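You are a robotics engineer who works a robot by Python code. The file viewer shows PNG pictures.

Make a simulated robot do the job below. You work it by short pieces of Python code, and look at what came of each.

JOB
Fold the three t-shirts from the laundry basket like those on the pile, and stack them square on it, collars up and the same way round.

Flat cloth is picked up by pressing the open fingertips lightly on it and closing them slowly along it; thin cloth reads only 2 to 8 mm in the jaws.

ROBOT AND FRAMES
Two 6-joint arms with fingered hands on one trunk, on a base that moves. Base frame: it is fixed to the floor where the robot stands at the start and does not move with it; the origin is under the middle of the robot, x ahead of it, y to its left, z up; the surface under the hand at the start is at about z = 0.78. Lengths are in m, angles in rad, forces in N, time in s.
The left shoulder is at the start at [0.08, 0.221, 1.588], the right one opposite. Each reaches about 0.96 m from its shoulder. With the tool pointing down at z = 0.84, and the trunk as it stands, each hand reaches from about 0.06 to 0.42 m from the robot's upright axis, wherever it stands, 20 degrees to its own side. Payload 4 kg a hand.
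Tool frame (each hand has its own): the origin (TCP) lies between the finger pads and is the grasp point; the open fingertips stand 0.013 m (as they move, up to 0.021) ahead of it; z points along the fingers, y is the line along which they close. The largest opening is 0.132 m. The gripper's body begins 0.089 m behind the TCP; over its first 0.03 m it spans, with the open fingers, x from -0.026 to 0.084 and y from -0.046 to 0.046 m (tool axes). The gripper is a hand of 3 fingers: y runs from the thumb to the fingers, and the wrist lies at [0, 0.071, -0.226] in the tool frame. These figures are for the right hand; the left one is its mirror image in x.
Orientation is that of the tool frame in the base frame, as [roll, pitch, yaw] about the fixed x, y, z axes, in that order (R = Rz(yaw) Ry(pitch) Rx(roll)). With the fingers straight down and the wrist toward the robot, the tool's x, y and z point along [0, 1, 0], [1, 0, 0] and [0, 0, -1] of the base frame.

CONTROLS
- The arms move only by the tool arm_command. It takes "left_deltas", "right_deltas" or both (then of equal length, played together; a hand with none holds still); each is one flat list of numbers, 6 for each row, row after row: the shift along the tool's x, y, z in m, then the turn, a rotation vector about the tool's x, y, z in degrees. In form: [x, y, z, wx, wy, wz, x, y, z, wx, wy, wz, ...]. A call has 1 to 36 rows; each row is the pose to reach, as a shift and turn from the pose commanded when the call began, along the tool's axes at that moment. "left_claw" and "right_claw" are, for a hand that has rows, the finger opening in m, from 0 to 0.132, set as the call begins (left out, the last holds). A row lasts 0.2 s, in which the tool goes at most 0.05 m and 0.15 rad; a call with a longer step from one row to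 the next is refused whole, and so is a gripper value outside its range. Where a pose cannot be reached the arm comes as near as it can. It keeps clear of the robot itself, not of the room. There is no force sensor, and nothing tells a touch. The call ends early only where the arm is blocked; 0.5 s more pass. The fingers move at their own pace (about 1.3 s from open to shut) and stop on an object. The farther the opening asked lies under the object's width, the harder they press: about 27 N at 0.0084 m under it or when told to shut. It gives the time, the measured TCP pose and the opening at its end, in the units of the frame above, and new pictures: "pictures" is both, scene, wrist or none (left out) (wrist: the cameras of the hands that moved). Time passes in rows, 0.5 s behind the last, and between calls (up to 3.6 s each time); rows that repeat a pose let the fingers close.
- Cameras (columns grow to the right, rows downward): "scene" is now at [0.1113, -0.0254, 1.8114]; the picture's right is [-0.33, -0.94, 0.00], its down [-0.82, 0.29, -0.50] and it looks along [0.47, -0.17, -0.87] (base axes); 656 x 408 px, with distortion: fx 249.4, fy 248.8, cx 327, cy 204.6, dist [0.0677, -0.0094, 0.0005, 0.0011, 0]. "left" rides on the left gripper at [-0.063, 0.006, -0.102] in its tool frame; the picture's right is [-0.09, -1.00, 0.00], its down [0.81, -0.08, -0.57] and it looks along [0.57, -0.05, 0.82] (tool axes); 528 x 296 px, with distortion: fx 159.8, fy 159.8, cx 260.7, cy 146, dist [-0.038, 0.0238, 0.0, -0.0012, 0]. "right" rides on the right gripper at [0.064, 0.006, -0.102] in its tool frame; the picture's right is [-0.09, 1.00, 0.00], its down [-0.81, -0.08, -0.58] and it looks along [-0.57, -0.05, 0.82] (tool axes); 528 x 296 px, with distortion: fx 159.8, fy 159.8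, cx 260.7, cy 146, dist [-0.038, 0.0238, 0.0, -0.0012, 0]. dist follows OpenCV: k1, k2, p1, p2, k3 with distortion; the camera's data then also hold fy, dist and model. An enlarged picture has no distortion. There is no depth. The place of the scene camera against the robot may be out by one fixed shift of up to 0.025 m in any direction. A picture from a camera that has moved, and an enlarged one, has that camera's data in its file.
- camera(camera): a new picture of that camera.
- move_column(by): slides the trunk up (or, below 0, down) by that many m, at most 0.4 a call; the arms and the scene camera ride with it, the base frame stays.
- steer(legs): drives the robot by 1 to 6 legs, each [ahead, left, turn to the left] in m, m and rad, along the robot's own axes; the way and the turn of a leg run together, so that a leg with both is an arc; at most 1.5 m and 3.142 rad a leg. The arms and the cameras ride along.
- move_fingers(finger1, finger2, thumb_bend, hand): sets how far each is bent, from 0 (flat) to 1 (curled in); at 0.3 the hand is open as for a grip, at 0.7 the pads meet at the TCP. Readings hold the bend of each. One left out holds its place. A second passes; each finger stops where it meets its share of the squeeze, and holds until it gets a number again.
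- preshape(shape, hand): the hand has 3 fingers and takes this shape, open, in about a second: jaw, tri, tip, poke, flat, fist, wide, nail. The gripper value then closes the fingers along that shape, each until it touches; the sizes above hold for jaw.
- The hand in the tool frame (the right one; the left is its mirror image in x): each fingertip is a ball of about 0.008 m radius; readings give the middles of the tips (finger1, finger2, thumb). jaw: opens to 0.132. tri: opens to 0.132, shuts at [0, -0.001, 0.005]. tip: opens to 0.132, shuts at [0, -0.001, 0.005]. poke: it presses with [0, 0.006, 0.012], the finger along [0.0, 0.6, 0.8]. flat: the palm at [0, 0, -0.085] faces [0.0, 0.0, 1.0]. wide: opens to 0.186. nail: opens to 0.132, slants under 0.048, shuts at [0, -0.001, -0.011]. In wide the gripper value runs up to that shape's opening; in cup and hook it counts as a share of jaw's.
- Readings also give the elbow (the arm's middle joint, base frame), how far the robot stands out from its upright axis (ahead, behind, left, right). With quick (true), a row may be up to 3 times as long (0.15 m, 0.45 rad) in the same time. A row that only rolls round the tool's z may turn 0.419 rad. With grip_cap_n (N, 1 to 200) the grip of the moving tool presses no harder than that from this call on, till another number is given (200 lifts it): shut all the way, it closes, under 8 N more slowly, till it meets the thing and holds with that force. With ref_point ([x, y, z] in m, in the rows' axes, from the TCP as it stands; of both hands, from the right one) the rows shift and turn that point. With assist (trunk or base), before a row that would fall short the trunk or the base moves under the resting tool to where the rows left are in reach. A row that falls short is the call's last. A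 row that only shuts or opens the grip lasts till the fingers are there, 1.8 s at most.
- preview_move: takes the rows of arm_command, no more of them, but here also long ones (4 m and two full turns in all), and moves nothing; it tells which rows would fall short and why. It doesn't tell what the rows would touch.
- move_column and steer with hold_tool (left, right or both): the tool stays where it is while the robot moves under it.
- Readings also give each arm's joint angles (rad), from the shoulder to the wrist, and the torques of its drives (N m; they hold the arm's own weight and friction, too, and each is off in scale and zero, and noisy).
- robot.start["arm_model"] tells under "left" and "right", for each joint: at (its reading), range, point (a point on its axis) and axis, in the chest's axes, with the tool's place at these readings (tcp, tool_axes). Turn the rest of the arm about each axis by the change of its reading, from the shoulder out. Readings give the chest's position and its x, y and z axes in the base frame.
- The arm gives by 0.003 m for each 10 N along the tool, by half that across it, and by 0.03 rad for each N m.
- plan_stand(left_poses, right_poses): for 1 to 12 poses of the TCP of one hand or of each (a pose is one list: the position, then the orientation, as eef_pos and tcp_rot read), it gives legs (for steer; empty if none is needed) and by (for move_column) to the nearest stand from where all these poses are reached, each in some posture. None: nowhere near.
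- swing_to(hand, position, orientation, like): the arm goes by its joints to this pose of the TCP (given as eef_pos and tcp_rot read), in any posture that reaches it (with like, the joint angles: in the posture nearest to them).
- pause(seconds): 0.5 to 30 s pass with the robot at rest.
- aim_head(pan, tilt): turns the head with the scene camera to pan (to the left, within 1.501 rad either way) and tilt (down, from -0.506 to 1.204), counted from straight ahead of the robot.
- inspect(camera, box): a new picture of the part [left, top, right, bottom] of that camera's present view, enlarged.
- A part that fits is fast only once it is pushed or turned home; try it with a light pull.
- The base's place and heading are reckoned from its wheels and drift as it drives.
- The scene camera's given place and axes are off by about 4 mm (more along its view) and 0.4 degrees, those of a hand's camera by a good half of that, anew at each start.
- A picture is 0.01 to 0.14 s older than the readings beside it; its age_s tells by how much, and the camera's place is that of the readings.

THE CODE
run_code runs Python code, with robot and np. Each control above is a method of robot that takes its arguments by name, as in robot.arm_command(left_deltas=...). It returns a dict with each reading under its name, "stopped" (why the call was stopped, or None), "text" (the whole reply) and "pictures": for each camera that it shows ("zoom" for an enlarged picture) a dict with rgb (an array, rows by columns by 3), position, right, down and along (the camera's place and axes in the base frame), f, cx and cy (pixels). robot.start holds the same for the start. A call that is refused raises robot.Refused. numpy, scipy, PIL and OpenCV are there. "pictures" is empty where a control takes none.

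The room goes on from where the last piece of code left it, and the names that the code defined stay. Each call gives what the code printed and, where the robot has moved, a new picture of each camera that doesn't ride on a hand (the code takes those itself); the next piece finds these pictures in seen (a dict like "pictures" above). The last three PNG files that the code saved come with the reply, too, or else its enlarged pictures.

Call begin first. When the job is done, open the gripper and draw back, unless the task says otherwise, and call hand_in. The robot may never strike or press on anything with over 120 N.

Request:
begin()

```text
The code runs in /workdir/runs/start0.
time_s: 0.0
left_eef_pos: [0.4432, 0.5937, 0.9849]
left_tcp_rot: [-3.141, 0.0, 1.571]
left_width: 0.132
left_shape: jaw
left_bend: [0.3, 0.3, 0.3]
left_fingertips: [[-0.0114, 0.0741, 0.0053], [0.0119, 0.0749, 0.005], [0.0006, -0.075, 0.0039]]
left_joint angles: [0.714, 0.567, 0.0, 0.881, -0.473, -1.969, -0.782]
left_joint torques: [0.18, 20.0, 0.43, 6.79, -0.32, -0.43, -0.18]
left_elbow: [0.2558, 0.3759, 1.2926]
right_eef_pos: [0.6047, -0.3122, 0.9861]
right_tcp_rot: [-3.139, 0.0, 1.571]
right_width: 0.1317
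right_shape: jaw
right_bend: [0.3, 0.3, 0.3]
right_fingertips: [[0.0129, 0.0742, 0.0051], [-0.0121, 0.0744, 0.0043], [-0.0005, -0.0749, 0.0042]]
right_joint angles: [0.157, 0.719, 0.0, 0.614, -0.112, -2.021, -0.169]
right_joint torques: [-2.07, 21.11, -2.85, 7.22, -0.39, -0.13, 0.29]
right_elbow: [0.3497, -0.2632, 1.3298]
trunk travel left (down, up): [-0.84, 0.0]
robot x, y, heading: [-0.0018, -0.0009, -0.0]
stands out: [0.735, 0.29, 0.649, 0.358]
chest position: [0.0041, 0.0015, 1.5872]
chest axes: [[1.0, 0.0, -0.0031], [0.0, 1.0, -0.0007], [0.0031, 0.0007, 1.0]]
head pan, tilt: [-0.34, 1.042]
at 0 s; pictures: scene
```

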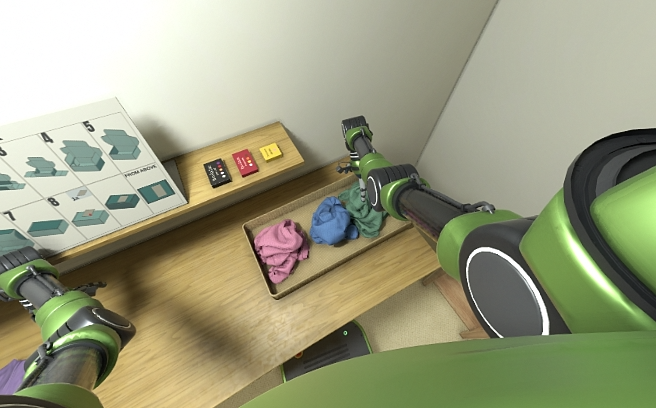

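```python
import json
print(robot.start.keys())
print(robot.start["arm_model"])
from PIL import Image
def save(p, name):
    Image.fromarray(p["rgb"]).save(name)
r=robot.aim_head(pan=0.4, tilt=0.9)
save(r["pictures"]["scene"],"a.png")
print({k:v for k,v in r["pictures"]["scene"].items() if k!='rgb'})
r=robot.aim_head(pan=0.9, tilt=0.9)
print(r["text"])
```

```text
dict_keys(['stopped', 'text', 'time_s', 'left_eef_pos', 'left_tcp_rot', 'left_width', 'left_shape', 'left_bend', 'left_fingertips', 'left_joint angles', 'left_joint torques', 'left_elbow', 'right_eef_pos', 'right_tcp_rot', 'right_width', 'right_shape', 'right_bend', 'right_fingertips', 'right_joint angles', 'right_joint torques', 'right_elbow', 'trunk travel left (down, up)', 'robot x, y, heading', 'stands out', 'chest position', 'chest axes', 'head pan, tilt', 'pictures', 'arm_model'])
{'left': {'at': [0.71384, 0.56723, 0.0, 0.88157, -0.47264, -1.96908, -0.78226], 'range': [[-1.8675, 1.8675], [-1.15192, 2.16421], [0.0, 0.0], [0.03491, 2.56563], [-2.86234, 2.86234], [-2.00713, 2.00713], [-3.00197, 3.00197]], 'point': [[0.0747, 0.2196, 0.1041], [0.075, 0.2197, 0.0005], [0.121, 0.2593, -0.0942], [0.2524, 0.3728, -0.2947], [0.3312, 0.4409, -0.3453], [0.5058, 0.5921, -0.3729], [0.4611, 0.5921, -0.4268]], 'axis': [[-0.0031, -0.0007, 1.0], [0.6547, -0.7559, 0.0015], [0.0, 0.0, 0.0], [0.6547, -0.7559, 0.0015], [-0.7506, -0.65, 0.1187], [0.5425, -0.7089, -0.4507], [0.6387, -0.0004, 0.7695]], 'slides': [False, False, False, False, False, False, False], 'tcp': [0.4363, 0.5922, -0.5989], 'tool_axes': [[-0.0002, 1.0, 0.0007], [1.0, 0.0002, 0.0053], [0.0053, 0.0007, -1.0]]}, 'right': {'at': [0.15638, 0.7196, 0.0, 0.61366, -0.11118, -2.02161, -0.16895], 'range': [[-1.8675, 1.8675], [-1.15192, 2.16421], [0.0, 0.0], [0.03491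, 2.56563], [-2.86234, 2.86234], [-2.00713, 2.00713], [-3.00197, 3.00197]], 'point': [[0.0747, -0.2221, 0.1038], [0.075, -0.222, 0.0002], [0.1485, -0.2335, -0.0842], [0.3482, -0.2647, -0.256], [0.4446, -0.2799, -0.3183], [0.6681, -0.315, -0.3724], [0.6233, -0.315, -0.4262]], 'axis': [[0.0031, 0.0007, -1.0], [-0.1557, -0.9878, -0.0012], [0.0, 0.0, 0.0], [-0.1557, -0.9878, -0.0012], [0.9608, -0.1512, -0.2324], [-0.1293, -0.9859, 0.1066], [-0.6394, 0.0007, -0.7689]], 'slides': [False, False, False, False, False, False, False], 'tcp': [0.5983, -0.3148, -0.5983], 'tool_axes': [[0.0, 1.0, 0.0009], [1.0, 0.0, 0.0044], [0.0044, 0.0009, -1.0]]}}
{'position': array([0.1204, 0.037 , 1.8236]), 'right': array([ 3.890e-01, -9.212e-01, -6.000e-04]), 'down': array([-0.7234, -0.3051, -0.6194]), 'along': array([ 0.5704,  0.2413, -0.7851]), 'f': 249.4, 'cx': 327.0, 'cy': 204.6, 'fy': 248.8, 'dist': array([ 0.0677, -0.0094,  0.0005,  0.0011,  0.    ]), 'model': 'radial', 'age_s': 0.02}
time_s: 2.8
left_eef_pos: [0.4432, 0.5939, 0.9847]
left_tcp_rot: [-3.141, 0.002, 1.571]
left_width: 0.132
left_shape: jaw
left_bend: [0.3, 0.3, 0.3]
left_fingertips: [[-0.0114, 0.0741, 0.0053], [0.0119, 0.0749, 0.005], [0.0006, -0.075, 0.0039]]
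left_joint angles: [0.714, 0.569, 0.0, 0.876, -0.473, -1.967, -0.782]
left_joint torques: [0.11, 20.28, 0.53, 6.93, -0.34, -0.46, -0.15]
left_elbow: [0.2558, 0.3759, 1.2926]
right_eef_pos: [0.6046, -0.3121, 0.9859]
right_tcp_rot: [-3.137, 0.002, 1.571]
right_width: 0.1317
right_shape: jaw
right_bend: [0.3, 0.3, 0.3]
right_fingertips: [[0.0129, 0.0742, 0.0051], [-0.0121, 0.0744, 0.0043], [-0.0005, -0.0749, 0.0042]]
right_joint angles: [0.155, 0.721, 0.0, 0.611, -0.112, -2.021, -0.168]
right_joint torques: [-2.12, 21.22, -2.95, 7.49, -0.39, -0.16, 0.3]
right_elbow: [0.3503, -0.2628, 1.3292]
trunk travel left (down, up): [-0.84, 0.0]
robot x, y, heading: [-0.0018, -0.0009, -0.0]
stands out: [0.735, 0.29, 0.65, 0.358]
chest position: [0.0041, 0.0015, 1.5872]
chest axes: [[1.0, 0.0, -0.0032], [0.0, 1.0, -0.0007], [0.0032, 0.0007, 1.0]]
head pan, tilt: [0.901, 0.899]
at 3 s; pictures: scene, a.png
```

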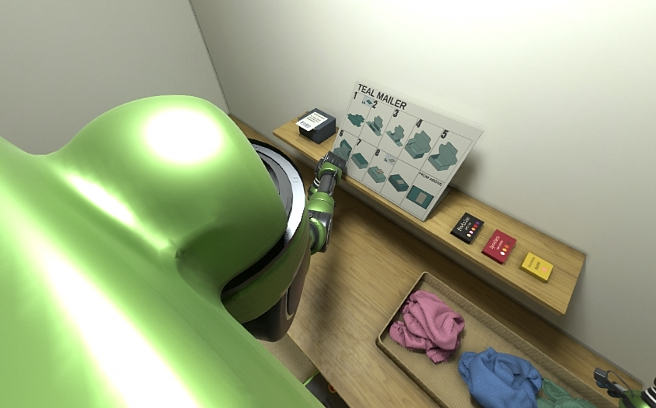

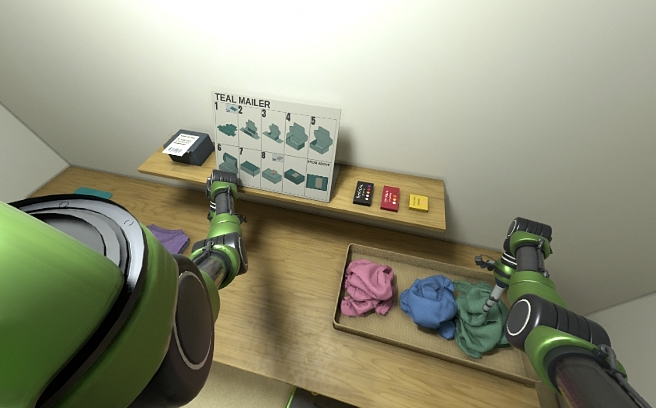

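```python
import cv2
from scipy.spatial.transform import Rotation as Rot
def K(p):
    return np.array([[p['f'],0,p['cx']],[0,p.get('fy',p['f']),p['cy']],[0,0,1.]])
def D(p):
    d=p.get('dist',None)
    return np.zeros(5) if d is None else np.array(d,float)
def ray(p,u,v):
    n=cv2.undistortPointsIter(np.array([[[u,v]]],float),K(p),D(p),None,None,(cv2.TERM_CRITERIA_COUNT|cv2.TERM_CRITERIA_EPS,50,1e-9))[0,0]
    d=n[0]*np.array(p['right'])+n[1]*np.array(p['down'])+np.array(p['along'])
    return d/np.linalg.norm(d)
def hit(p,u,v,z=0.78):
    d=ray(p,u,v); o=np.array(p['position'])
    return o+d*(z-o[2])/d[2]
def proj(p,P):
    P=np.atleast_2d(np.array(P,float))
    Rm=np.array([p['right'],p['down'],p['along']])
    Q=(P-np.array(p['position']))@Rm.T
    x=Q[:,0]/Q[:,2]; y=Q[:,1]/Q[:,2]
    k1,k2,p1,p2,k3=D(p); r2=x*x+y*y
    f=1+k1*r2+k2*r2*r2+k3*r2**3
    xd=x*f+2*p1*x*y+p2*(r2+2*x*x); yd=y*f+p1*(r2+2*y*y)+2*p2*x*y
    uv=np.stack([p['f']*xd+p['cx'],p.get('fy',p['f'])*yd+p['cy']],1)
    uv[(Q[:,2]<=0.01)|(r2>5.5)]=-1000
    return uv
def up(p,name,s=2):
    im=Image.fromarray(p['rgb']); im.resize((im.width*s,im.height*s),Image.LANCZOS).save(name)
r=robot.camera(camera='left'); pl=r['pictures']['left']; up(pl,'l.png')
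r=robot.camera(camera='right'); pr=r['pictures']['right']; up(pr,'r.png')
r=robot.aim_head(pan=0.0, tilt=0.9)
p=r['pictures']['scene']; up(p,'s.png')
```

```text
at 4 s; pictures: scene, l.png, r.png, s.png
```

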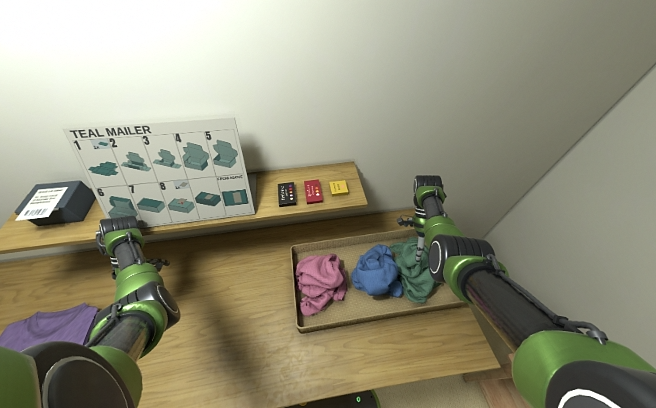

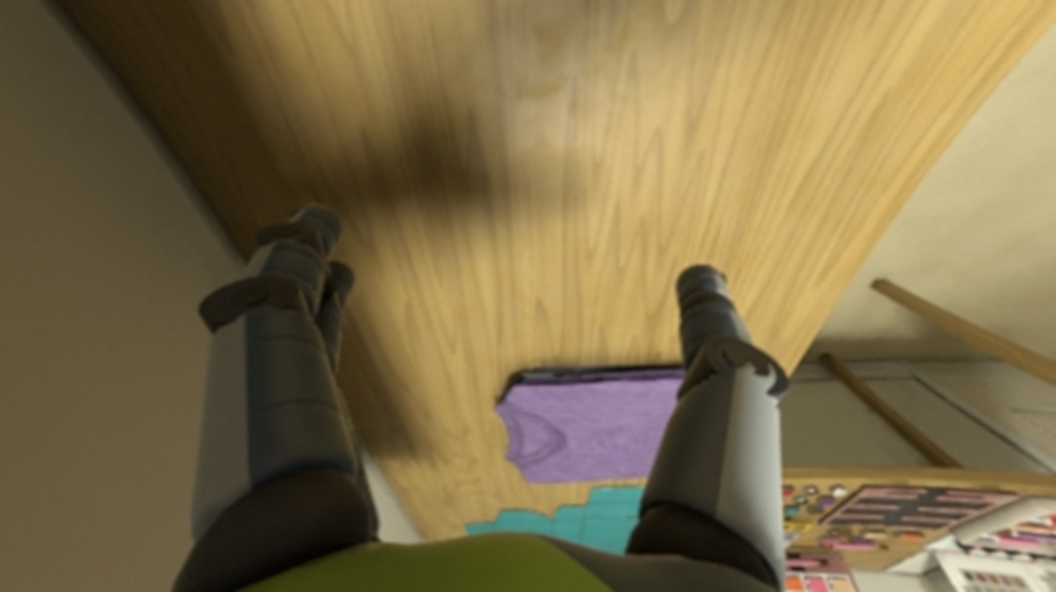

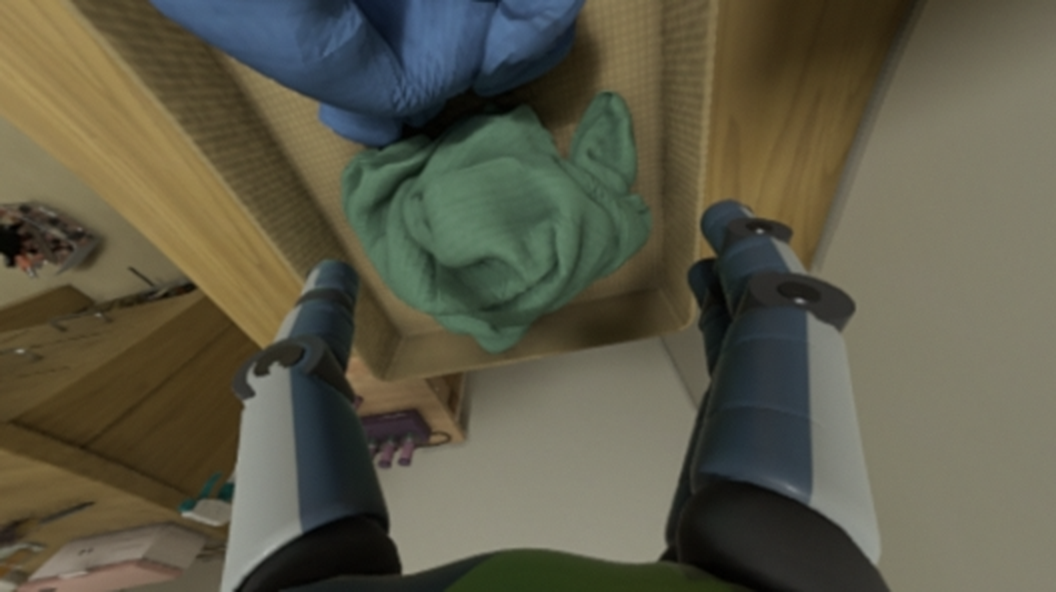

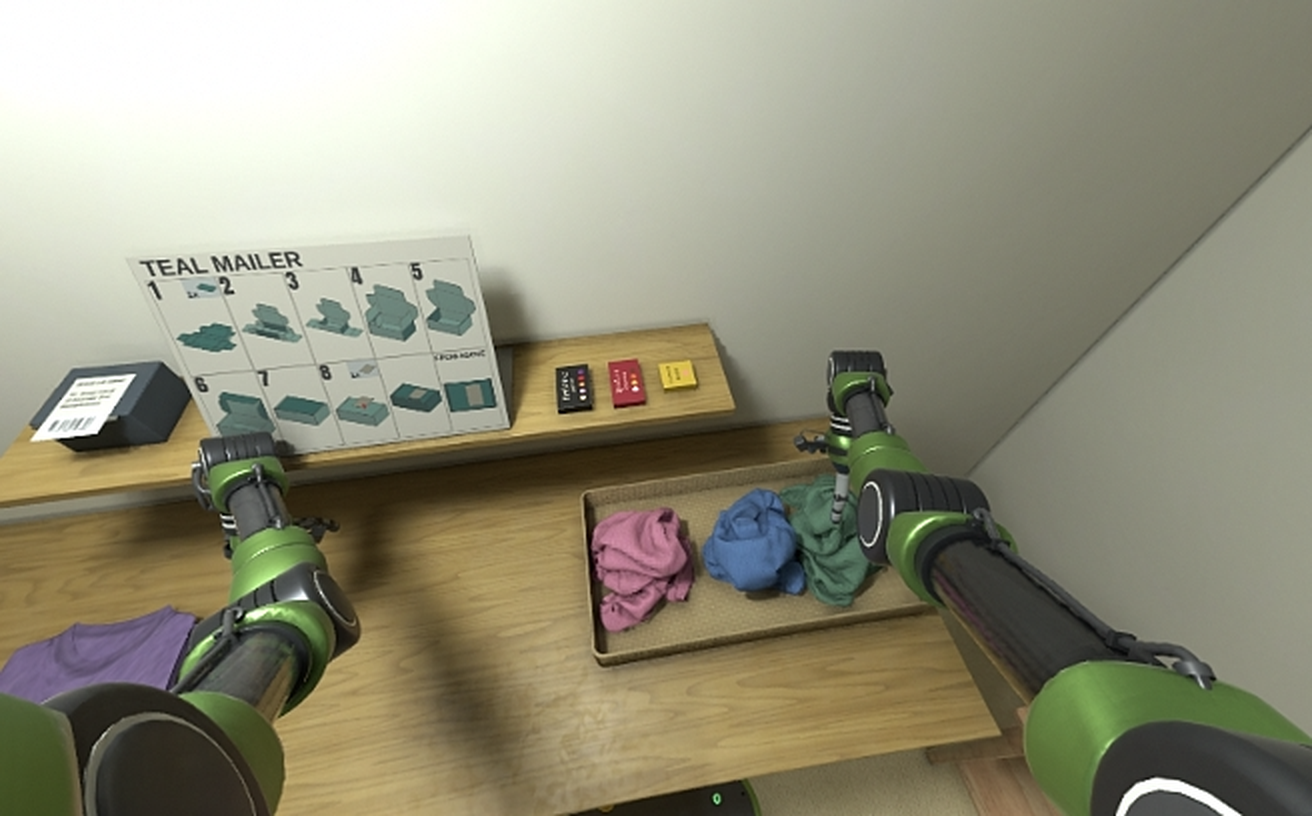

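```python
from PIL import ImageDraw
def ortho(p,x0,x1,y0,y1,z=0.78,res=0.002,name=None,grid=0.1):
    # image: up = +x, left = +y
    xs=np.arange(x1,x0,-res); ys=np.arange(y1,y0,-res)
    X,Y=np.meshgrid(xs,ys,indexing='ij')
    P=np.stack([X.ravel(),Y.ravel(),np.full(X.size,z)],1)
    uv=proj(p,P).astype(np.float32)
    im=cv2.remap(p['rgb'],uv[:,0].reshape(X.shape),uv[:,1].reshape(X.shape),cv2.INTER_CUBIC)
    raw=im.copy()
    if name:
        I=Image.fromarray(im); d=ImageDraw.Draw(I,'RGBA')
        for gx in np.arange(np.ceil(x0/grid)*grid,x1,grid):
            v=(x1-gx)/res; d.line([(0,v),(I.width,v)],fill=(255,255,255,70)); d.text((2,v),f"{gx:.2f}",fill=(255,0,0,255))
        for gy in np.arange(np.ceil(y0/grid)*grid,y1,grid):
            u=(y1-gy)/res; d.line([(u,0),(u,I.height)],fill=(255,255,255,70)); d.text((u+2,2),f"{gy:.2f}",fill=(255,0,0,255))
        I.save(name)
    return raw
ortho(p,-0.1,1.1,-0.8,1.6,name='o.png')
for nm,uv in dict(edge1=(290,406),edge2=(500,368),back1=(150,243),back2=(410,211),b1=(291,246),b2=(300,332),sh1=(367,205),sh2=(0,250),sh3=(354,162)).items():
    print(nm,hit(p,*uv).round(3))
```

```text
edge1 [0.134 0.119 0.78 ]
edge2 [ 0.243 -0.586  0.78 ]
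back1 [0.724 0.82  0.78 ]
back2 [ 0.909 -0.429  0.78 ]
b1 [0.703 0.17  0.78 ]
b2 [0.341 0.102 0.78 ]
sh1 [ 0.949 -0.212  0.78 ]
sh2 [0.698 1.428 0.78 ]
sh3 [ 1.286 -0.165  0.78 ]
at 4 s; pictures: o.png
```

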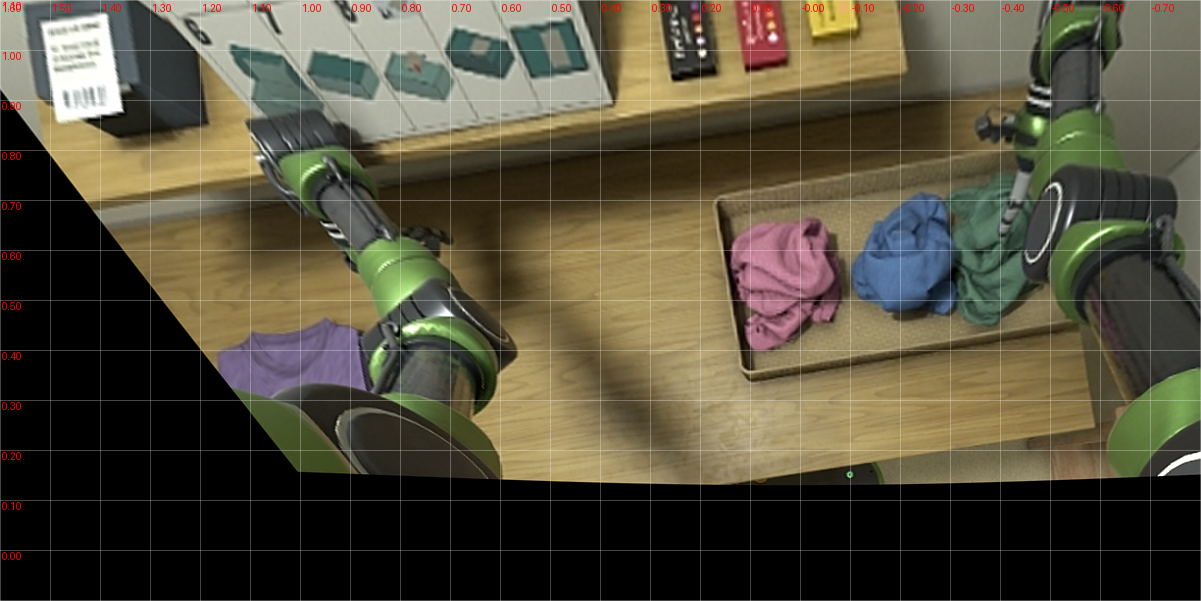

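```python
import time, datetime
AM=robot.start['arm_model']
def fk(side,q):
    m=AM[side]; T=np.eye(4); pts=[]
    for i in range(7):
        a=np.array(m['axis'][i],float); pt=np.array(m['point'][i],float)
        pts.append(T[:3,:3]@pt+T[:3,3])
        if np.linalg.norm(a)<0.5: continue
        a=a/np.linalg.norm(a); th=q[i]-m['at'][i]
        Kx=np.array([[0,-a[2],a[1]],[a[2],0,-a[0]],[-a[1],a[0],0]])
        R=np.eye(3)+np.sin(th)*Kx+(1-np.cos(th))*Kx@Kx
        Ti=np.eye(4); Ti[:3,:3]=R; Ti[:3,3]=pt-R@pt
        T=T@Ti
    return T[:3,:3]@np.array(m['tcp'])+T[:3,3], T[:3,:3]@np.array(m['tool_axes']).T, np.array(pts)
for s in ('left','right'):
    P,R,pts=fk(s,[0]*7); print(s,P.round(3)); print(R.round(2)); print(pts.round(3))
r=robot.aim_head(pan=0.0, tilt=1.2)
up(r['pictures']['scene'],'s.png')
r=robot.aim_head(pan=-1.2, tilt=0.9)
up(r['pictures']['scene'],'s2.png')
r=robot.aim_head(pan=1.3, tilt=0.3)
```

```text
left [ 0.169  0.22  -0.935]
[[ 0.    0.76  0.65]
 [ 1.   -0.    0.  ]
 [ 0.    0.65 -0.76]]
[[ 0.075  0.22   0.104]
 [ 0.075  0.22   0.001]
 [ 0.075  0.22  -0.112]
 [ 0.114  0.22  -0.374]
 [ 0.077  0.22  -0.484]
 [ 0.077  0.22  -0.717]
 [ 0.078  0.22  -0.787]]
right [ 0.169 -0.221 -0.935]
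[[ 0.    0.76  0.65]
 [ 1.   -0.    0.  ]
 [ 0.    0.65 -0.76]]
[[ 0.075 -0.222  0.104]
 [ 0.075 -0.222  0.   ]
 [ 0.075 -0.222 -0.112]
 [ 0.114 -0.222 -0.375]
 [ 0.077 -0.222 -0.484]
 [ 0.077 -0.221 -0.717]
 [ 0.077 -0.221 -0.787]]
at 10 s; pictures: scene, s.png, s2.png
```

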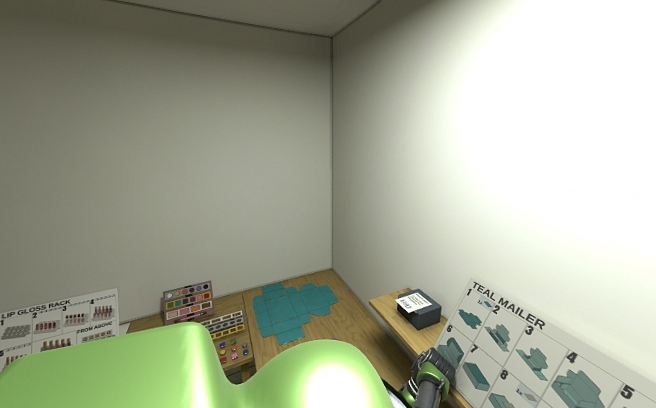

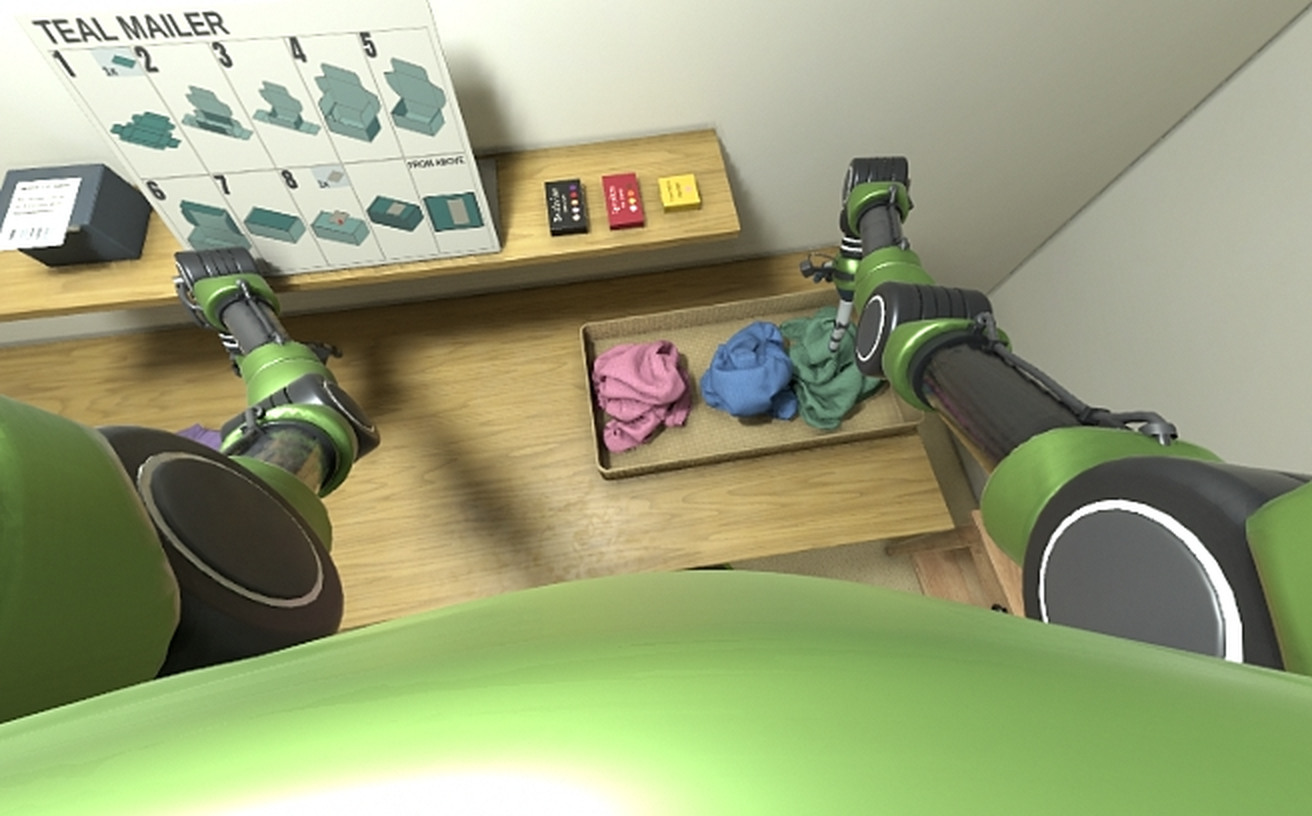

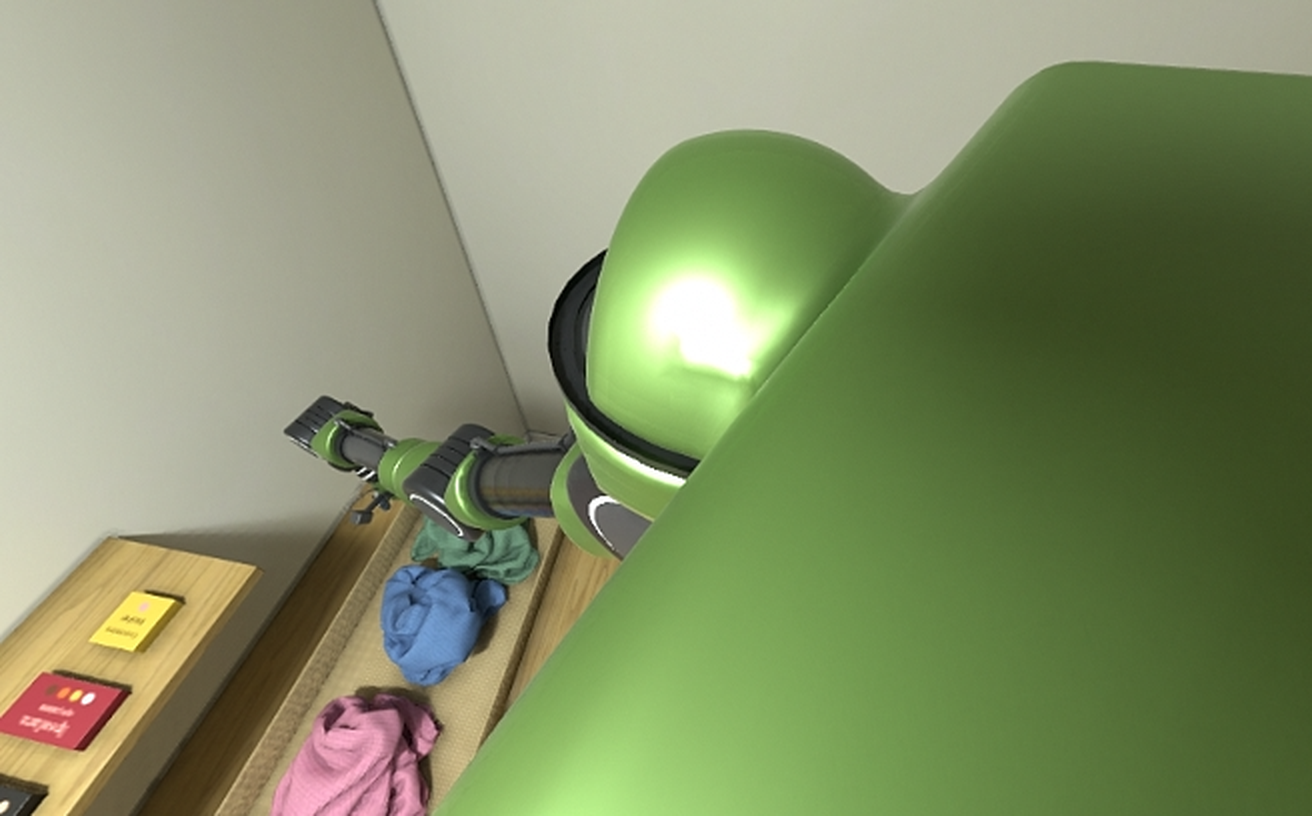

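```python
lib = r'''
import numpy as np, cv2, time
from scipy.spatial.transform import Rotation as Rot, Slerp
def Rz(a): return Rot.from_euler('z',a).as_matrix()
def Ry(a): return Rot.from_euler('y',a).as_matrix()
def Rx(a): return Rot.from_euler('x',a).as_matrix()
rad=np.radians
R0=np.array([[0,1,0],[1,0,0],[0,0,-1.]]).T
'''
exec(lib)
Z={}
for s in ('left','right'):
    P,R,pts=fk(s,[0]*7); U,_,Vt=np.linalg.svd(R); R=U@Vt
    Z[s]=dict(P=P,R=R,pts=pts,w=R.T@(pts[5]-P))
    print(s,Z[s]['w'],AM[s]['axis'])
# simplified analytic model (chest frame)
def ik_all(side,P,R):
    z=Z[side]; pts=z['pts']; sh=pts[1]
    W=P+R@z['w']; d=W-sh
    sg=1 if side=='left' else -1
    e=pts[3]-sh; f=pts[5]-pts[3]
    L1=np.hypot(e[0],e[2]); L2=np.hypot(f[0],f[2])
    a1=np.arctan2(e[0],-e[2]); a2=np.arctan2(f[0],-f[2])
    out=[]
    for flip in (1,-1):
        az=np.arctan2(flip*d[1],flip*d[0]); r=flip*np.hypot(d[0],d[1]); Dd=np.hypot(r,d[2])
        c=(Dd**2-L1**2-L2**2)/(2*L1*L2)
        if abs(c)>1: continue
        g=np.arccos(c)
        q4=g-(a2-a1)
        q2=np.arctan2(r,-d[2])-np.arctan2(L2*np.sin(g),L1+L2*np.cos(g))-a1
        q1=sg*az
        Rf=Rz(az)@Ry(-(q2+q4))
        M=Rf.T@R@z['R'].T   # = Rz(s5 q5) Ry(-q6) Rz(s7 q7)
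        for b in (1,-1):
            q6=b*np.arccos(np.clip(M[2,2],-1,1)); s_=np.sin(-q6)
            if abs(s_)<1e-6: s_=1e-6
            A=np.arctan2(M[1,2]/s_,M[0,2]/s_); C=np.arctan2(M[2,1]/s_,-M[2,0]/s_)
            out.append(np.array([q1,q2,0,q4,sg*A,q6,sg*C]))
    return out
def margin(side,q):
    rg=np.array(AM[side]['range']); m=np.minimum(q-rg[:,0],rg[:,1]-q); m[2]=9
    return m.min(), int(m.argmin())
st=robot.start
for s in ('left','right'):
    C=np.array(st['chest axes']).T; c0=np.array(st['chest position'])
    P=C.T@(np.array(st[s+'_eef_pos'])-c0); R=C.T@Rot.from_euler('xyz',st[s+'_tcp_rot']).as_matrix()
    print(st[s+'_joint angles'])
    for q in ik_all(s,P,R): print(q.round(3),margin(s,q))
```

```text
left [ 5.65291255e-05  7.07184514e-02 -2.25610336e-01] [[-0.0031, -0.0007, 1.0], [0.6547, -0.7559, 0.0015], [0.0, 0.0, 0.0], [0.6547, -0.7559, 0.0015], [-0.7506, -0.65, 0.1187], [0.5425, -0.7089, -0.4507], [0.6387, -0.0004, 0.7695]]
right [ 1.03799792e-05  7.07864527e-02 -2.25596509e-01] [[0.0031, 0.0007, -1.0], [-0.1557, -0.9878, -0.0012], [0.0, 0.0, 0.0], [-0.1557, -0.9878, -0.0012], [0.9608, -0.1512, -0.2324], [-0.1293, -0.9859, 0.1066], [-0.6394, 0.0007, -0.7689]]
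[0.714, 0.567, 0.0, 0.881, -0.473, -1.969, -0.782]
[0.707 0.587 0.    0.842 2.674 1.956 2.375] (np.float64(0.050999614731019216), 5)
[ 0.707  0.587  0.     0.842 -0.468 -1.956 -0.766] (np.float64(0.050999614731019216), 5)
[-2.434 -1.396  0.     0.842 -0.472  1.167  2.761] (np.float64(-0.5667497148069127), 0)
[-2.434 -1.396  0.     0.842  2.67  -1.167 -0.381] (np.float64(-0.5667497148069127), 0)
[0.157, 0.719, 0.0, 0.614, -0.112, -2.021, -0.169]
[0.152 0.756 0.    0.541 3.034 1.989 2.981] (np.float64(-0.1720926385496564), 4)
[ 0.152  0.756  0.     0.541 -0.107 -1.989 -0.161] (np.float64(0.01764341816688142), 5)
[-2.99  -1.278  0.     0.541 -0.099  1.433  3.038] (np.float64(-1.1224446761282605), 0)
[-2.99  -1.278  0.     0.541  3.043 -1.433 -0.103] (np.float64(-1.1224446761282605), 0)
at 10 s; pictures: none, as the robot has not moved
```

```python
TH=rad(8.8); T0=np.zeros(3)
def toT(P): return Rz(-TH)@(np.array(P,float)-T0)
def camT(p):
    q=dict(p); q['position']=toT(p['position'])
    for k in ('right','down','along'): q[k]=Rz(-TH)@np.array(p[k],float)
    return q
S=dict(robot.start); CMD={}
def upd(r):
    for k,v in r.items():
        if k not in('pictures',): S[k]=v
    return r
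def pose(side):
    return toT(S[side+'_eef_pos']), Rz(-TH)@Rot.from_euler('xyz',S[side+'_tcp_rot']).as_matrix()
def chest():
    return toT(S['chest position']), Rz(-TH)@np.array(S['chest axes']).T
def base():
    x,y,h=S['robot x, y, heading']; p=toT([x,y,0]); return np.array([p[0],p[1],h-TH])
def sync():
    for s in('left','right'): CMD[s]=pose(s)
def ori(yaw=0,tilt=0,roll=0):
    # yaw about the vertical (deg); tilt>0: fingers lean toward the tool's +y side; roll about tool y
    return Rz(rad(yaw))@R0@Rx(-rad(tilt))@Ry(rad(roll))
def ik(side,P,R,q0=None,ch=None):
    c0,C=ch if ch is not None else chest()
    sols=ik_all(side,C.T@(P-c0),C.T@R)
    if not sols: return None
    if q0 is None: return max(sols,key=lambda q:margin(side,q)[0])
    return min(sols,key=lambda q:np.abs(q-q0).sum())
SHELF=dict(u=0.62,z0=1.09,z1=1.50,v0=-0.26,v1=1.1,wall=0.83)
def shelf_clear(side,P,R,q):
    c0,C=chest(); _,_,pts=fk(side,q); pts=pts@C.T+c0
    sg=-1 if side=='left' else 1
    sph=[(pts[3],0.075),(pts[4],0.06),((pts[4]+pts[5])/2,0.045),(pts[5],0.058),(pts[6],0.05),(P+R@[sg*0.07,0,-0.11],0.03),(P+R@[0,0,-0.11],0.05),(P+R@[0,0.07,-0.03],0.02),(P+R@[0,-0.07,-0.03],0.02)]
    m=9
    for c,r_ in sph:
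        lo=np.array([SHELF['u'],SHELF['v0'],SHELF['z0']]); hi=np.array([2,SHELF['v1'],SHELF['z1']])
        m=min(m,np.linalg.norm(np.maximum(0,np.maximum(lo-c,c-hi)))-r_, SHELF['wall']-c[0]-r_)
    return m
def plan(L=None,R=None,v=0.04,w=0.13):
    W={'left':L,'right':R}; W={s:(x if isinstance(x,list) else [x]) for s,x in W.items() if x is not None}
    n=max(len(x) for x in W.values()); cur={s:CMD[s] for s in W}; out={s:[] for s in W}
    for i in range(n):
        tg={}
        for s in W:
            t=W[s][i] if i<len(W[s]) else None
            if t is None: t=cur[s]
            tg[s]=(np.array(t[0],float) if t[0] is not None else cur[s][0], t[1] if t[1] is not None else cur[s][1])
        vi=v[i] if isinstance(v,(list,tuple)) else v
        k=1
        for s in W:
            k=max(k,int(np.ceil(np.linalg.norm(tg[s][0]-cur[s][0])/vi-1e-6)),int(np.ceil(Rot.from_matrix(cur[s][1].T@tg[s][1]).magnitude()/w-1e-6)))
        for s in W:
            rv=Rot.from_matrix(cur[s][1].T@tg[s][1]).as_rotvec()
            for j in range(1,k+1):
                out[s].append((cur[s][0]+(tg[s][0]-cur[s][0])*j/k, cur[s][1]@Rot.from_rotvec(rv*j/k).as_matrix()))
            cur[s]=tg[s]
    return out
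def check(out,verbose=True):
    ok=True
    for s,rows in out.items():
        q=np.array(S[s+'_joint angles']); mm=(9,0,0); sc=(9,0); jump=0
        for i,(P,R) in enumerate(rows):
            q2=ik(s,P,R,q)
            if q2 is None: mm=(-9,-1,i); break
            if i>0: jump=max(jump,np.abs(q2-q).max())
            q=q2; m,j=margin(s,q)
            if m<mm[0]: mm=(m,j,i)
            c=shelf_clear(s,P,R,q)
            if c<sc[0]: sc=(c,i)
        bad=mm[0]<-0.01 or sc[0]<0.0 or jump>0.9
        if bad or verbose: print(f"  {s}: n={len(rows)} margin {mm[0]:.2f} (j{mm[1]}, row {mm[2]}) shelf {sc[0]:.3f} (row {sc[1]}) jump {jump:.2f}",'BAD' if bad else '')
        ok&=not bad
    return ok
def run(out,lc=None,rc=None,force=False,verbose=False,**kw):
    if not check(out,verbose) and not force: raise RuntimeError('path check failed')
    n=len(next(iter(out.values())))
    for a in range(0,n,36):
        args=dict(kw)
        for s,rows in out.items():
            P0,Q0=CMD[s]; fl=[]
            for P,R in rows[a:a+36]:
                fl+=list(Q0.T@(P-P0))+list(Rot.from_matrix(Q0.T@R).as_rotvec(degrees=True))
            args[s+'_deltas']=[float(round(x,5)) for x in fl]
            c=lc if s=='left' else rc
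            if c is not None and a==0: args[s+'_claw']=float(c)
        r=upd(robot.arm_command(**args))
        for s,rows in out.items(): CMD[s]=rows[a:a+36][-1]
        if r['stopped']:
            print('STOPPED',r['stopped']); sync(); raise RuntimeError('stopped')
    return r
def go(L=None,R=None,v=0.04,w=0.13,lc=None,rc=None,resync=False,**kw):
    if resync: sync()
    return run(plan(L,R,v,w),lc,rc,**kw)
def stat():
    for s in('left','right'):
        P,R=pose(s); print(s,P.round(4),'err',(P-CMD[s][0]).round(4),'ang',round(Rot.from_matrix(R.T@CMD[s][1]).magnitude(),3),'w',S[s+'_width'],'q',np.round(S[s+'_joint angles'],2))
    print('base',base().round(3),'chest z',S['chest position'][2],'t',S['time_s'])
def cam(c,name=None,s=2):
    r=upd(robot.camera(camera=c)); p=camT(r['pictures'][c])
    if name: up(p,name,s)
    return p
def head(pan,tilt):
    r=upd(robot.aim_head(pan=pan,tilt=tilt)); return camT(r['pictures']['scene'])
upd(robot.pause(seconds=0.5)); sync(); stat()
o=plan(L=([0.40,0.35,1.0],ori(75,0,0)),R=([0.40,-0.33,1.03],ori(-9,10)))
check(o)
```

```text
left [0.5289 0.5192 0.9847] err [0. 0. 0.] ang 0.0 w 0.132 q [ 0.71  0.57  0.    0.88 -0.47 -1.97 -0.78]
right [ 0.5497 -0.4008  0.986 ] err [0. 0. 0.] ang 0.0 w 0.1317 q [ 0.16  0.72  0.    0.61 -0.11 -2.02 -0.17]
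base [-0.002 -0.001 -0.154] chest z 1.5872 t 10.6
  left: n=12 margin -0.33 (j5, row 7) shelf -0.027 (row 0) jump 0.16 BAD
  right: n=12 margin -0.34 (j5, row 11) shelf 0.068 (row 0) jump 0.15 BAD
at 11 s; pictures: scene
```

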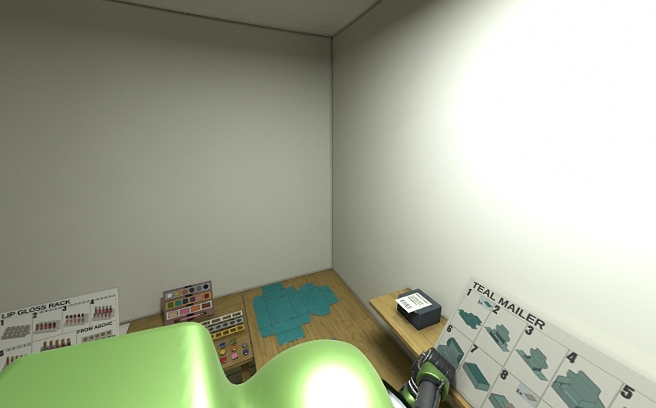

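```python
for cz in (1.587,1.45,1.35,1.25):
    ch=(np.array([0,0,cz]),np.eye(3))
    for z in (0.785,0.95,1.15,1.35):
        line=f"cz {cz} z {z}: "
        for yaw in (0,45,90,135,-45,-90,-135):
            xs=[]
            for x in np.arange(0.15,0.95,0.01):
                sols=ik_all('left',np.array([x,0.2,z])-ch[0],ori(yaw))
                if any(margin('left',q)[0]>0.03 and q[5]<0 for q in sols): xs.append(x)
            line+=f" {yaw}:[{xs[0]:.2f},{xs[-1]:.2f}]" if xs else f" {yaw}:[   none  ]"
        print(line)
```

```text
cz 1.587 z 0.785:  0:[0.15,0.43] 45:[0.15,0.45] 90:[0.15,0.50] 135:[0.15,0.55] -45:[0.15,0.45] -90:[0.15,0.49] -135:[0.15,0.55]
cz 1.587 z 0.95:  0:[0.58,0.59] 45:[0.53,0.61] 90:[0.15,0.66] 135:[0.15,0.71] -45:[0.55,0.61] -90:[0.15,0.65] -135:[0.15,0.71]
cz 1.587 z 1.15:  0:[   none  ] 45:[   none  ] 90:[0.58,0.76] 135:[0.32,0.81] -45:[0.71,0.71] -90:[0.62,0.75] -135:[0.31,0.81]
cz 1.587 z 1.35:  0:[   none  ] 45:[   none  ] 90:[0.75,0.79] 135:[0.61,0.84] -45:[   none  ] -90:[0.76,0.79] -135:[0.62,0.84]
cz 1.45 z 0.785:  0:[0.55,0.57] 45:[0.15,0.59] 90:[0.15,0.64] 135:[0.15,0.69] -45:[0.49,0.59] -90:[0.15,0.63] -135:[0.15,0.69]
cz 1.45 z 0.95:  0:[   none  ] 45:[0.68,0.69] 90:[0.40,0.73] 135:[0.21,0.79] -45:[0.68,0.68] -90:[0.51,0.73] -135:[0.18,0.78]
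cz 1.45 z 1.15:  0:[   none  ] 45:[   none  ] 90:[0.72,0.79] 135:[0.52,0.84] -45:[   none  ] -90:[0.73,0.78] -135:[0.54,0.83]
cz 1.45 z 1.35:  0:[   none  ] 45:[   none  ] 90:[0.78,0.78] 135:[0.70,0.83] -45:[   none  ] -90:[   none  ] -135:[0.71,0.83]
cz 1.35 z 0.785:  0:[   none  ] 45:[0.63,0.66] 90:[0.15,0.70] 135:[0.15,0.76] -45:[0.64,0.65] -90:[0.25,0.70] -135:[0.15,0.75]
cz 1.35 z 0.95:  0:[   none  ] 45:[   none  ] 90:[0.63,0.77] 135:[0.36,0.82] -45:[   none  ] -90:[0.66,0.76] -135:[0.35,0.82]
cz 1.35 z 1.15:  0:[   none  ] 45:[   none  ] 90:[0.76,0.79] 135:[0.64,0.84] -45:[   none  ] -90:[0.77,0.78] -135:[0.65,0.84]
cz 1.35 z 1.35:  0:[   none  ] 45:[0.21,0.24] 90:[   none  ] 135:[0.72,0.80] -45:[0.24,0.24] -90:[   none  ] -135:[0.73,0.80]
cz 1.25 z 0.785:  0:[   none  ] 45:[0.70,0.70] 90:[0.53,0.75] 135:[0.29,0.80] -45:[0.70,0.70] -90:[0.58,0.74] -135:[0.27,0.80]
cz 1.25 z 0.95:  0:[   none  ] 45:[   none  ] 90:[0.72,0.79] 135:[0.52,0.84] -45:[   none  ] -90:[0.73,0.78] -135:[0.54,0.83]
cz 1.25 z 1.15:  0:[   none  ] 45:[   none  ] 90:[0.78,0.78] 135:[0.70,0.83] -45:[   none  ] -90:[   none  ] -135:[0.71,0.83]
cz 1.25 z 1.35:  0:[   none  ] 45:[0.15,0.25] 90:[0.15,0.22] 135:[0.15,0.76] -45:[0.24,0.25] -90:[0.15,0.23] -135:[0.15,0.76]
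at 11 s; pictures: none, as the robot has not moved
```

```python
def O(yaw=0,pitch=0,lean=0):
    # yaw about vertical first, then fingers pitched toward +X, then leaned toward +Y (deg)
    return Rx(rad(lean))@Ry(-rad(pitch))@Rz(rad(yaw))@R0
print(O(0,20,10)[:,2])
o=plan(L=[([0.47,0.50,0.96],O(-9,10)),([0.45,0.42,0.95],O(90,0))],R=([0.45,-0.36,1.02],O(-9,35)))
check(o)
run(o,force=True); stat()
pl=cam('left','l.png')
p=head(0.3,0.95)
```

```text
[ 0.34202014  0.16317591 -0.92541658]
  left: n=19 margin -0.13 (j5, row 12) shelf -0.017 (row 0) jump 0.14 BAD
  right: n=19 margin -0.10 (j5, row 1) shelf 0.082 (row 0) jump 0.28 BAD
  left: n=19 margin -0.13 (j5, row 12) shelf -0.017 (row 0) jump 0.14 BAD
  right: n=19 margin -0.10 (j5, row 1) shelf 0.082 (row 0) jump 0.28 BAD
left [0.5158 0.5141 0.9788] err [0.0658 0.0941 0.0288] ang 1.723 w 0.132 q [ 0.72  0.49  0.    0.99 -0.47 -1.97 -0.8 ]
right [ 0.5495 -0.4009  0.9861] err [ 0.0995 -0.0409 -0.0339] ang 0.616 w 0.1317 q [ 0.16  0.72  0.    0.61 -0.11 -2.02 -0.17]
base [-0.002 -0.001 -0.154] chest z 1.5872 t 12.0
at 14 s; pictures: scene, l.png
```

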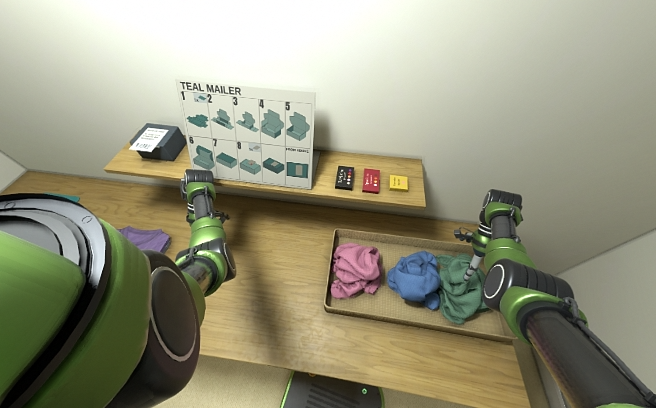

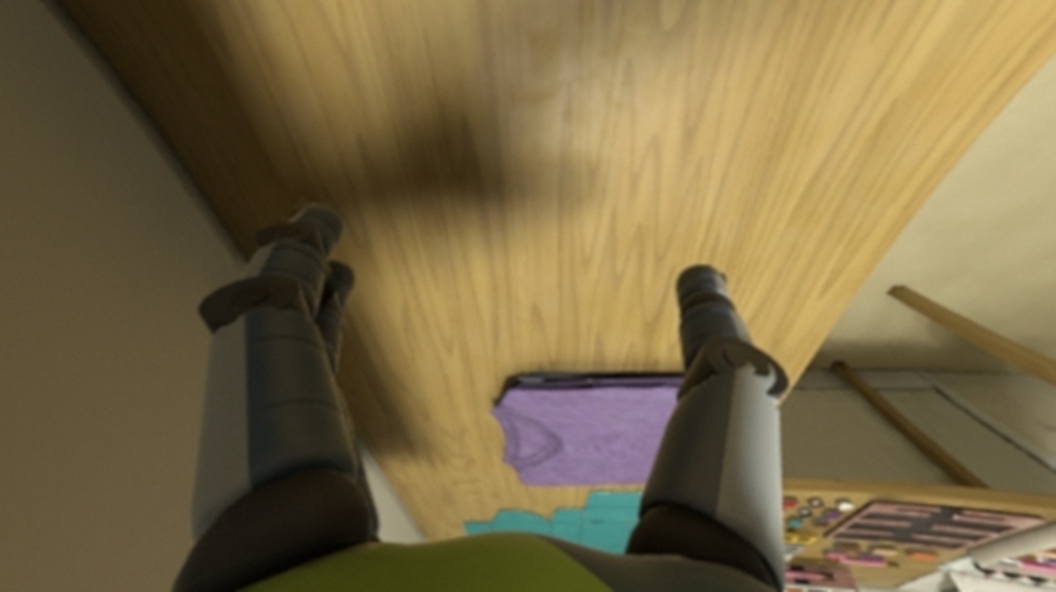

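```python
def run(out,lc=None,rc=None,force=False,verbose=False,tol=0.02,**kw):
    if not check(out,verbose) and not force: raise RuntimeError('path check failed')
    n=len(next(iter(out.values())))
    for a in range(0,n,36):
        args=dict(kw)
        for s,rows in out.items():
            P0,Q0=CMD[s]; fl=[]
            for P,R in rows[a:a+36]:
                fl+=list(Q0.T@(P-P0))+list(Rot.from_matrix(Q0.T@R).as_rotvec(degrees=True))
            args[s+'_deltas']=[float(round(x,5)) for x in fl]
            c=lc if s=='left' else rc
            if c is not None and a==0: args[s+'_claw']=float(c)
        r=upd(robot.arm_command(**args))
        for s,rows in out.items(): CMD[s]=rows[a:a+36][-1]
        extra=[l for l in r['text'].split('\n') if l.split(':')[0] not in robot.start and l.strip()]
        if extra: print('NOTE',extra)
        bad=any(np.linalg.norm(pose(s)[0]-CMD[s][0])>tol or Rot.from_matrix(pose(s)[1].T@CMD[s][1]).magnitude()>0.1 for s in out)
        if r['stopped'] or bad:
            print('STOPPED',r['stopped']); stat(); sync(); raise RuntimeError('stopped')
    return r
def fkT(side,q):
    c0,C=chest(); P,R,_=fk(side,q); U,_,Vt=np.linalg.svd(R)
    return C@P+c0, C@(U@Vt)
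def jplan(L=None,R=None,v=0.04,w=0.13):
    W={s:t for s,t in(('left',L),('right',R)) if t is not None}; Q={}
    for s,t in W.items():
        q0=ik(s,*CMD[s],np.array(S[s+'_joint angles']))
        c0,C=chest(); sols=[q for q in ik_all(s,C.T@(np.array(t[0])-c0),C.T@t[1]) if margin(s,q)[0]>0 and q[5]*q0[5]>0]
        if not sols: raise RuntimeError('no ik '+s+str([(q.round(2),margin(s,q)) for q in ik_all(s,C.T@(np.array(t[0])-c0),C.T@t[1])[:2]]))
        Q[s]=(q0,min(sols,key=lambda q:np.abs(q-q0).sum()))
    n=1
    while True:
        out={}; ok=True
        for s,(a,b) in Q.items():
            rows=[fkT(s,a+(b-a)*j/n) for j in range(1,n+1)]; rows[-1]=(np.array(W[s][0],float),W[s][1]); prev=CMD[s]
            for P,R_ in rows:
                if np.linalg.norm(P-prev[0])>v or Rot.from_matrix(prev[1].T@R_).magnitude()>w: ok=False
                prev=(P,R_)
            out[s]=rows
        if ok: return out
        n+=1 if n<10 else 2
        if n>150: raise RuntimeError('jplan')
def jgo(L=None,R=None,v=0.045,w=0.14,zmin=0.80,**kw):
    o=jplan(L,R,v,w)
    for s,rows in o.items():
        zz=min(P[2] for P,_ in rows)
        if zz<min(zmin,rows[-1][0][2]-0.002,CMD[s][0][2]-0.002): raise RuntimeError(f'{s} dips to {zz}')
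    return run(o,**kw)
sync()
o=jplan(L=([0.42,0.42,0.95],O(90,10)),R=([0.45,-0.36,1.02],O(-90,30)))
check(o)
for s in o: print(np.array([P for P,_ in o[s]]).round(2).tolist())
```

```text
left: n=14 margin 0.05 (j5, row 0) shelf -0.003 (row 0) jump 0.11 BAD
  right: n=14 margin 0.04 (j5, row 0) shelf 0.065 (row 0) jump 0.09 
[[0.51, 0.51, 0.97], [0.51, 0.51, 0.96], [0.51, 0.51, 0.96], [0.5, 0.5, 0.95], [0.5, 0.5, 0.95], [0.49, 0.49, 0.95], [0.48, 0.49, 0.94], [0.47, 0.48, 0.94], [0.47, 0.47, 0.94], [0.46, 0.47, 0.94], [0.45, 0.46, 0.94], [0.44, 0.44, 0.94], [0.43, 0.43, 0.95], [0.42, 0.42, 0.95]]
[[0.55, -0.4, 0.97], [0.55, -0.4, 0.97], [0.55, -0.4, 0.96], [0.54, -0.4, 0.95], [0.54, -0.4, 0.95], [0.53, -0.4, 0.95], [0.52, -0.4, 0.95], [0.51, -0.4, 0.96], [0.51, -0.39, 0.96], [0.5, -0.39, 0.97], [0.49, -0.38, 0.98], [0.47, -0.38, 0.99], [0.46, -0.37, 1.0], [0.45, -0.36, 1.02]]
at 14 s; pictures: none, as the robot has not moved
```

```python
run(o,force=True); stat()
pl=cam('left','l.png'); pr=cam('right','r.png')
p0=head(0.3,0.95)
```

```text
left: n=14 margin 0.05 (j5, row 0) shelf -0.003 (row 0) jump 0.11 BAD
NOTE ["left joints allow a turn about the tool's z of: [0.0, -2.094]", "right joints allow a turn about the tool's z of: [1.745, -4.014]"]
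left [0.4177 0.4217 0.9523] err [-0.0023  0.0017  0.0023] ang 0.008 w 0.132 q [ 0.98  0.03  0.    1.54  0.62 -1.96  0.8 ]
right [ 0.4466 -0.3633  1.022 ] err [-0.0034 -0.0033  0.002 ] ang 0.001 w 0.1317 q [ 0.46 -0.08  0.    1.78  0.85 -1.71  0.88]
base [-0.002 -0.001 -0.154] chest z 1.5877 t 17.7
at 19 s; pictures: scene, l.png, r.png
```

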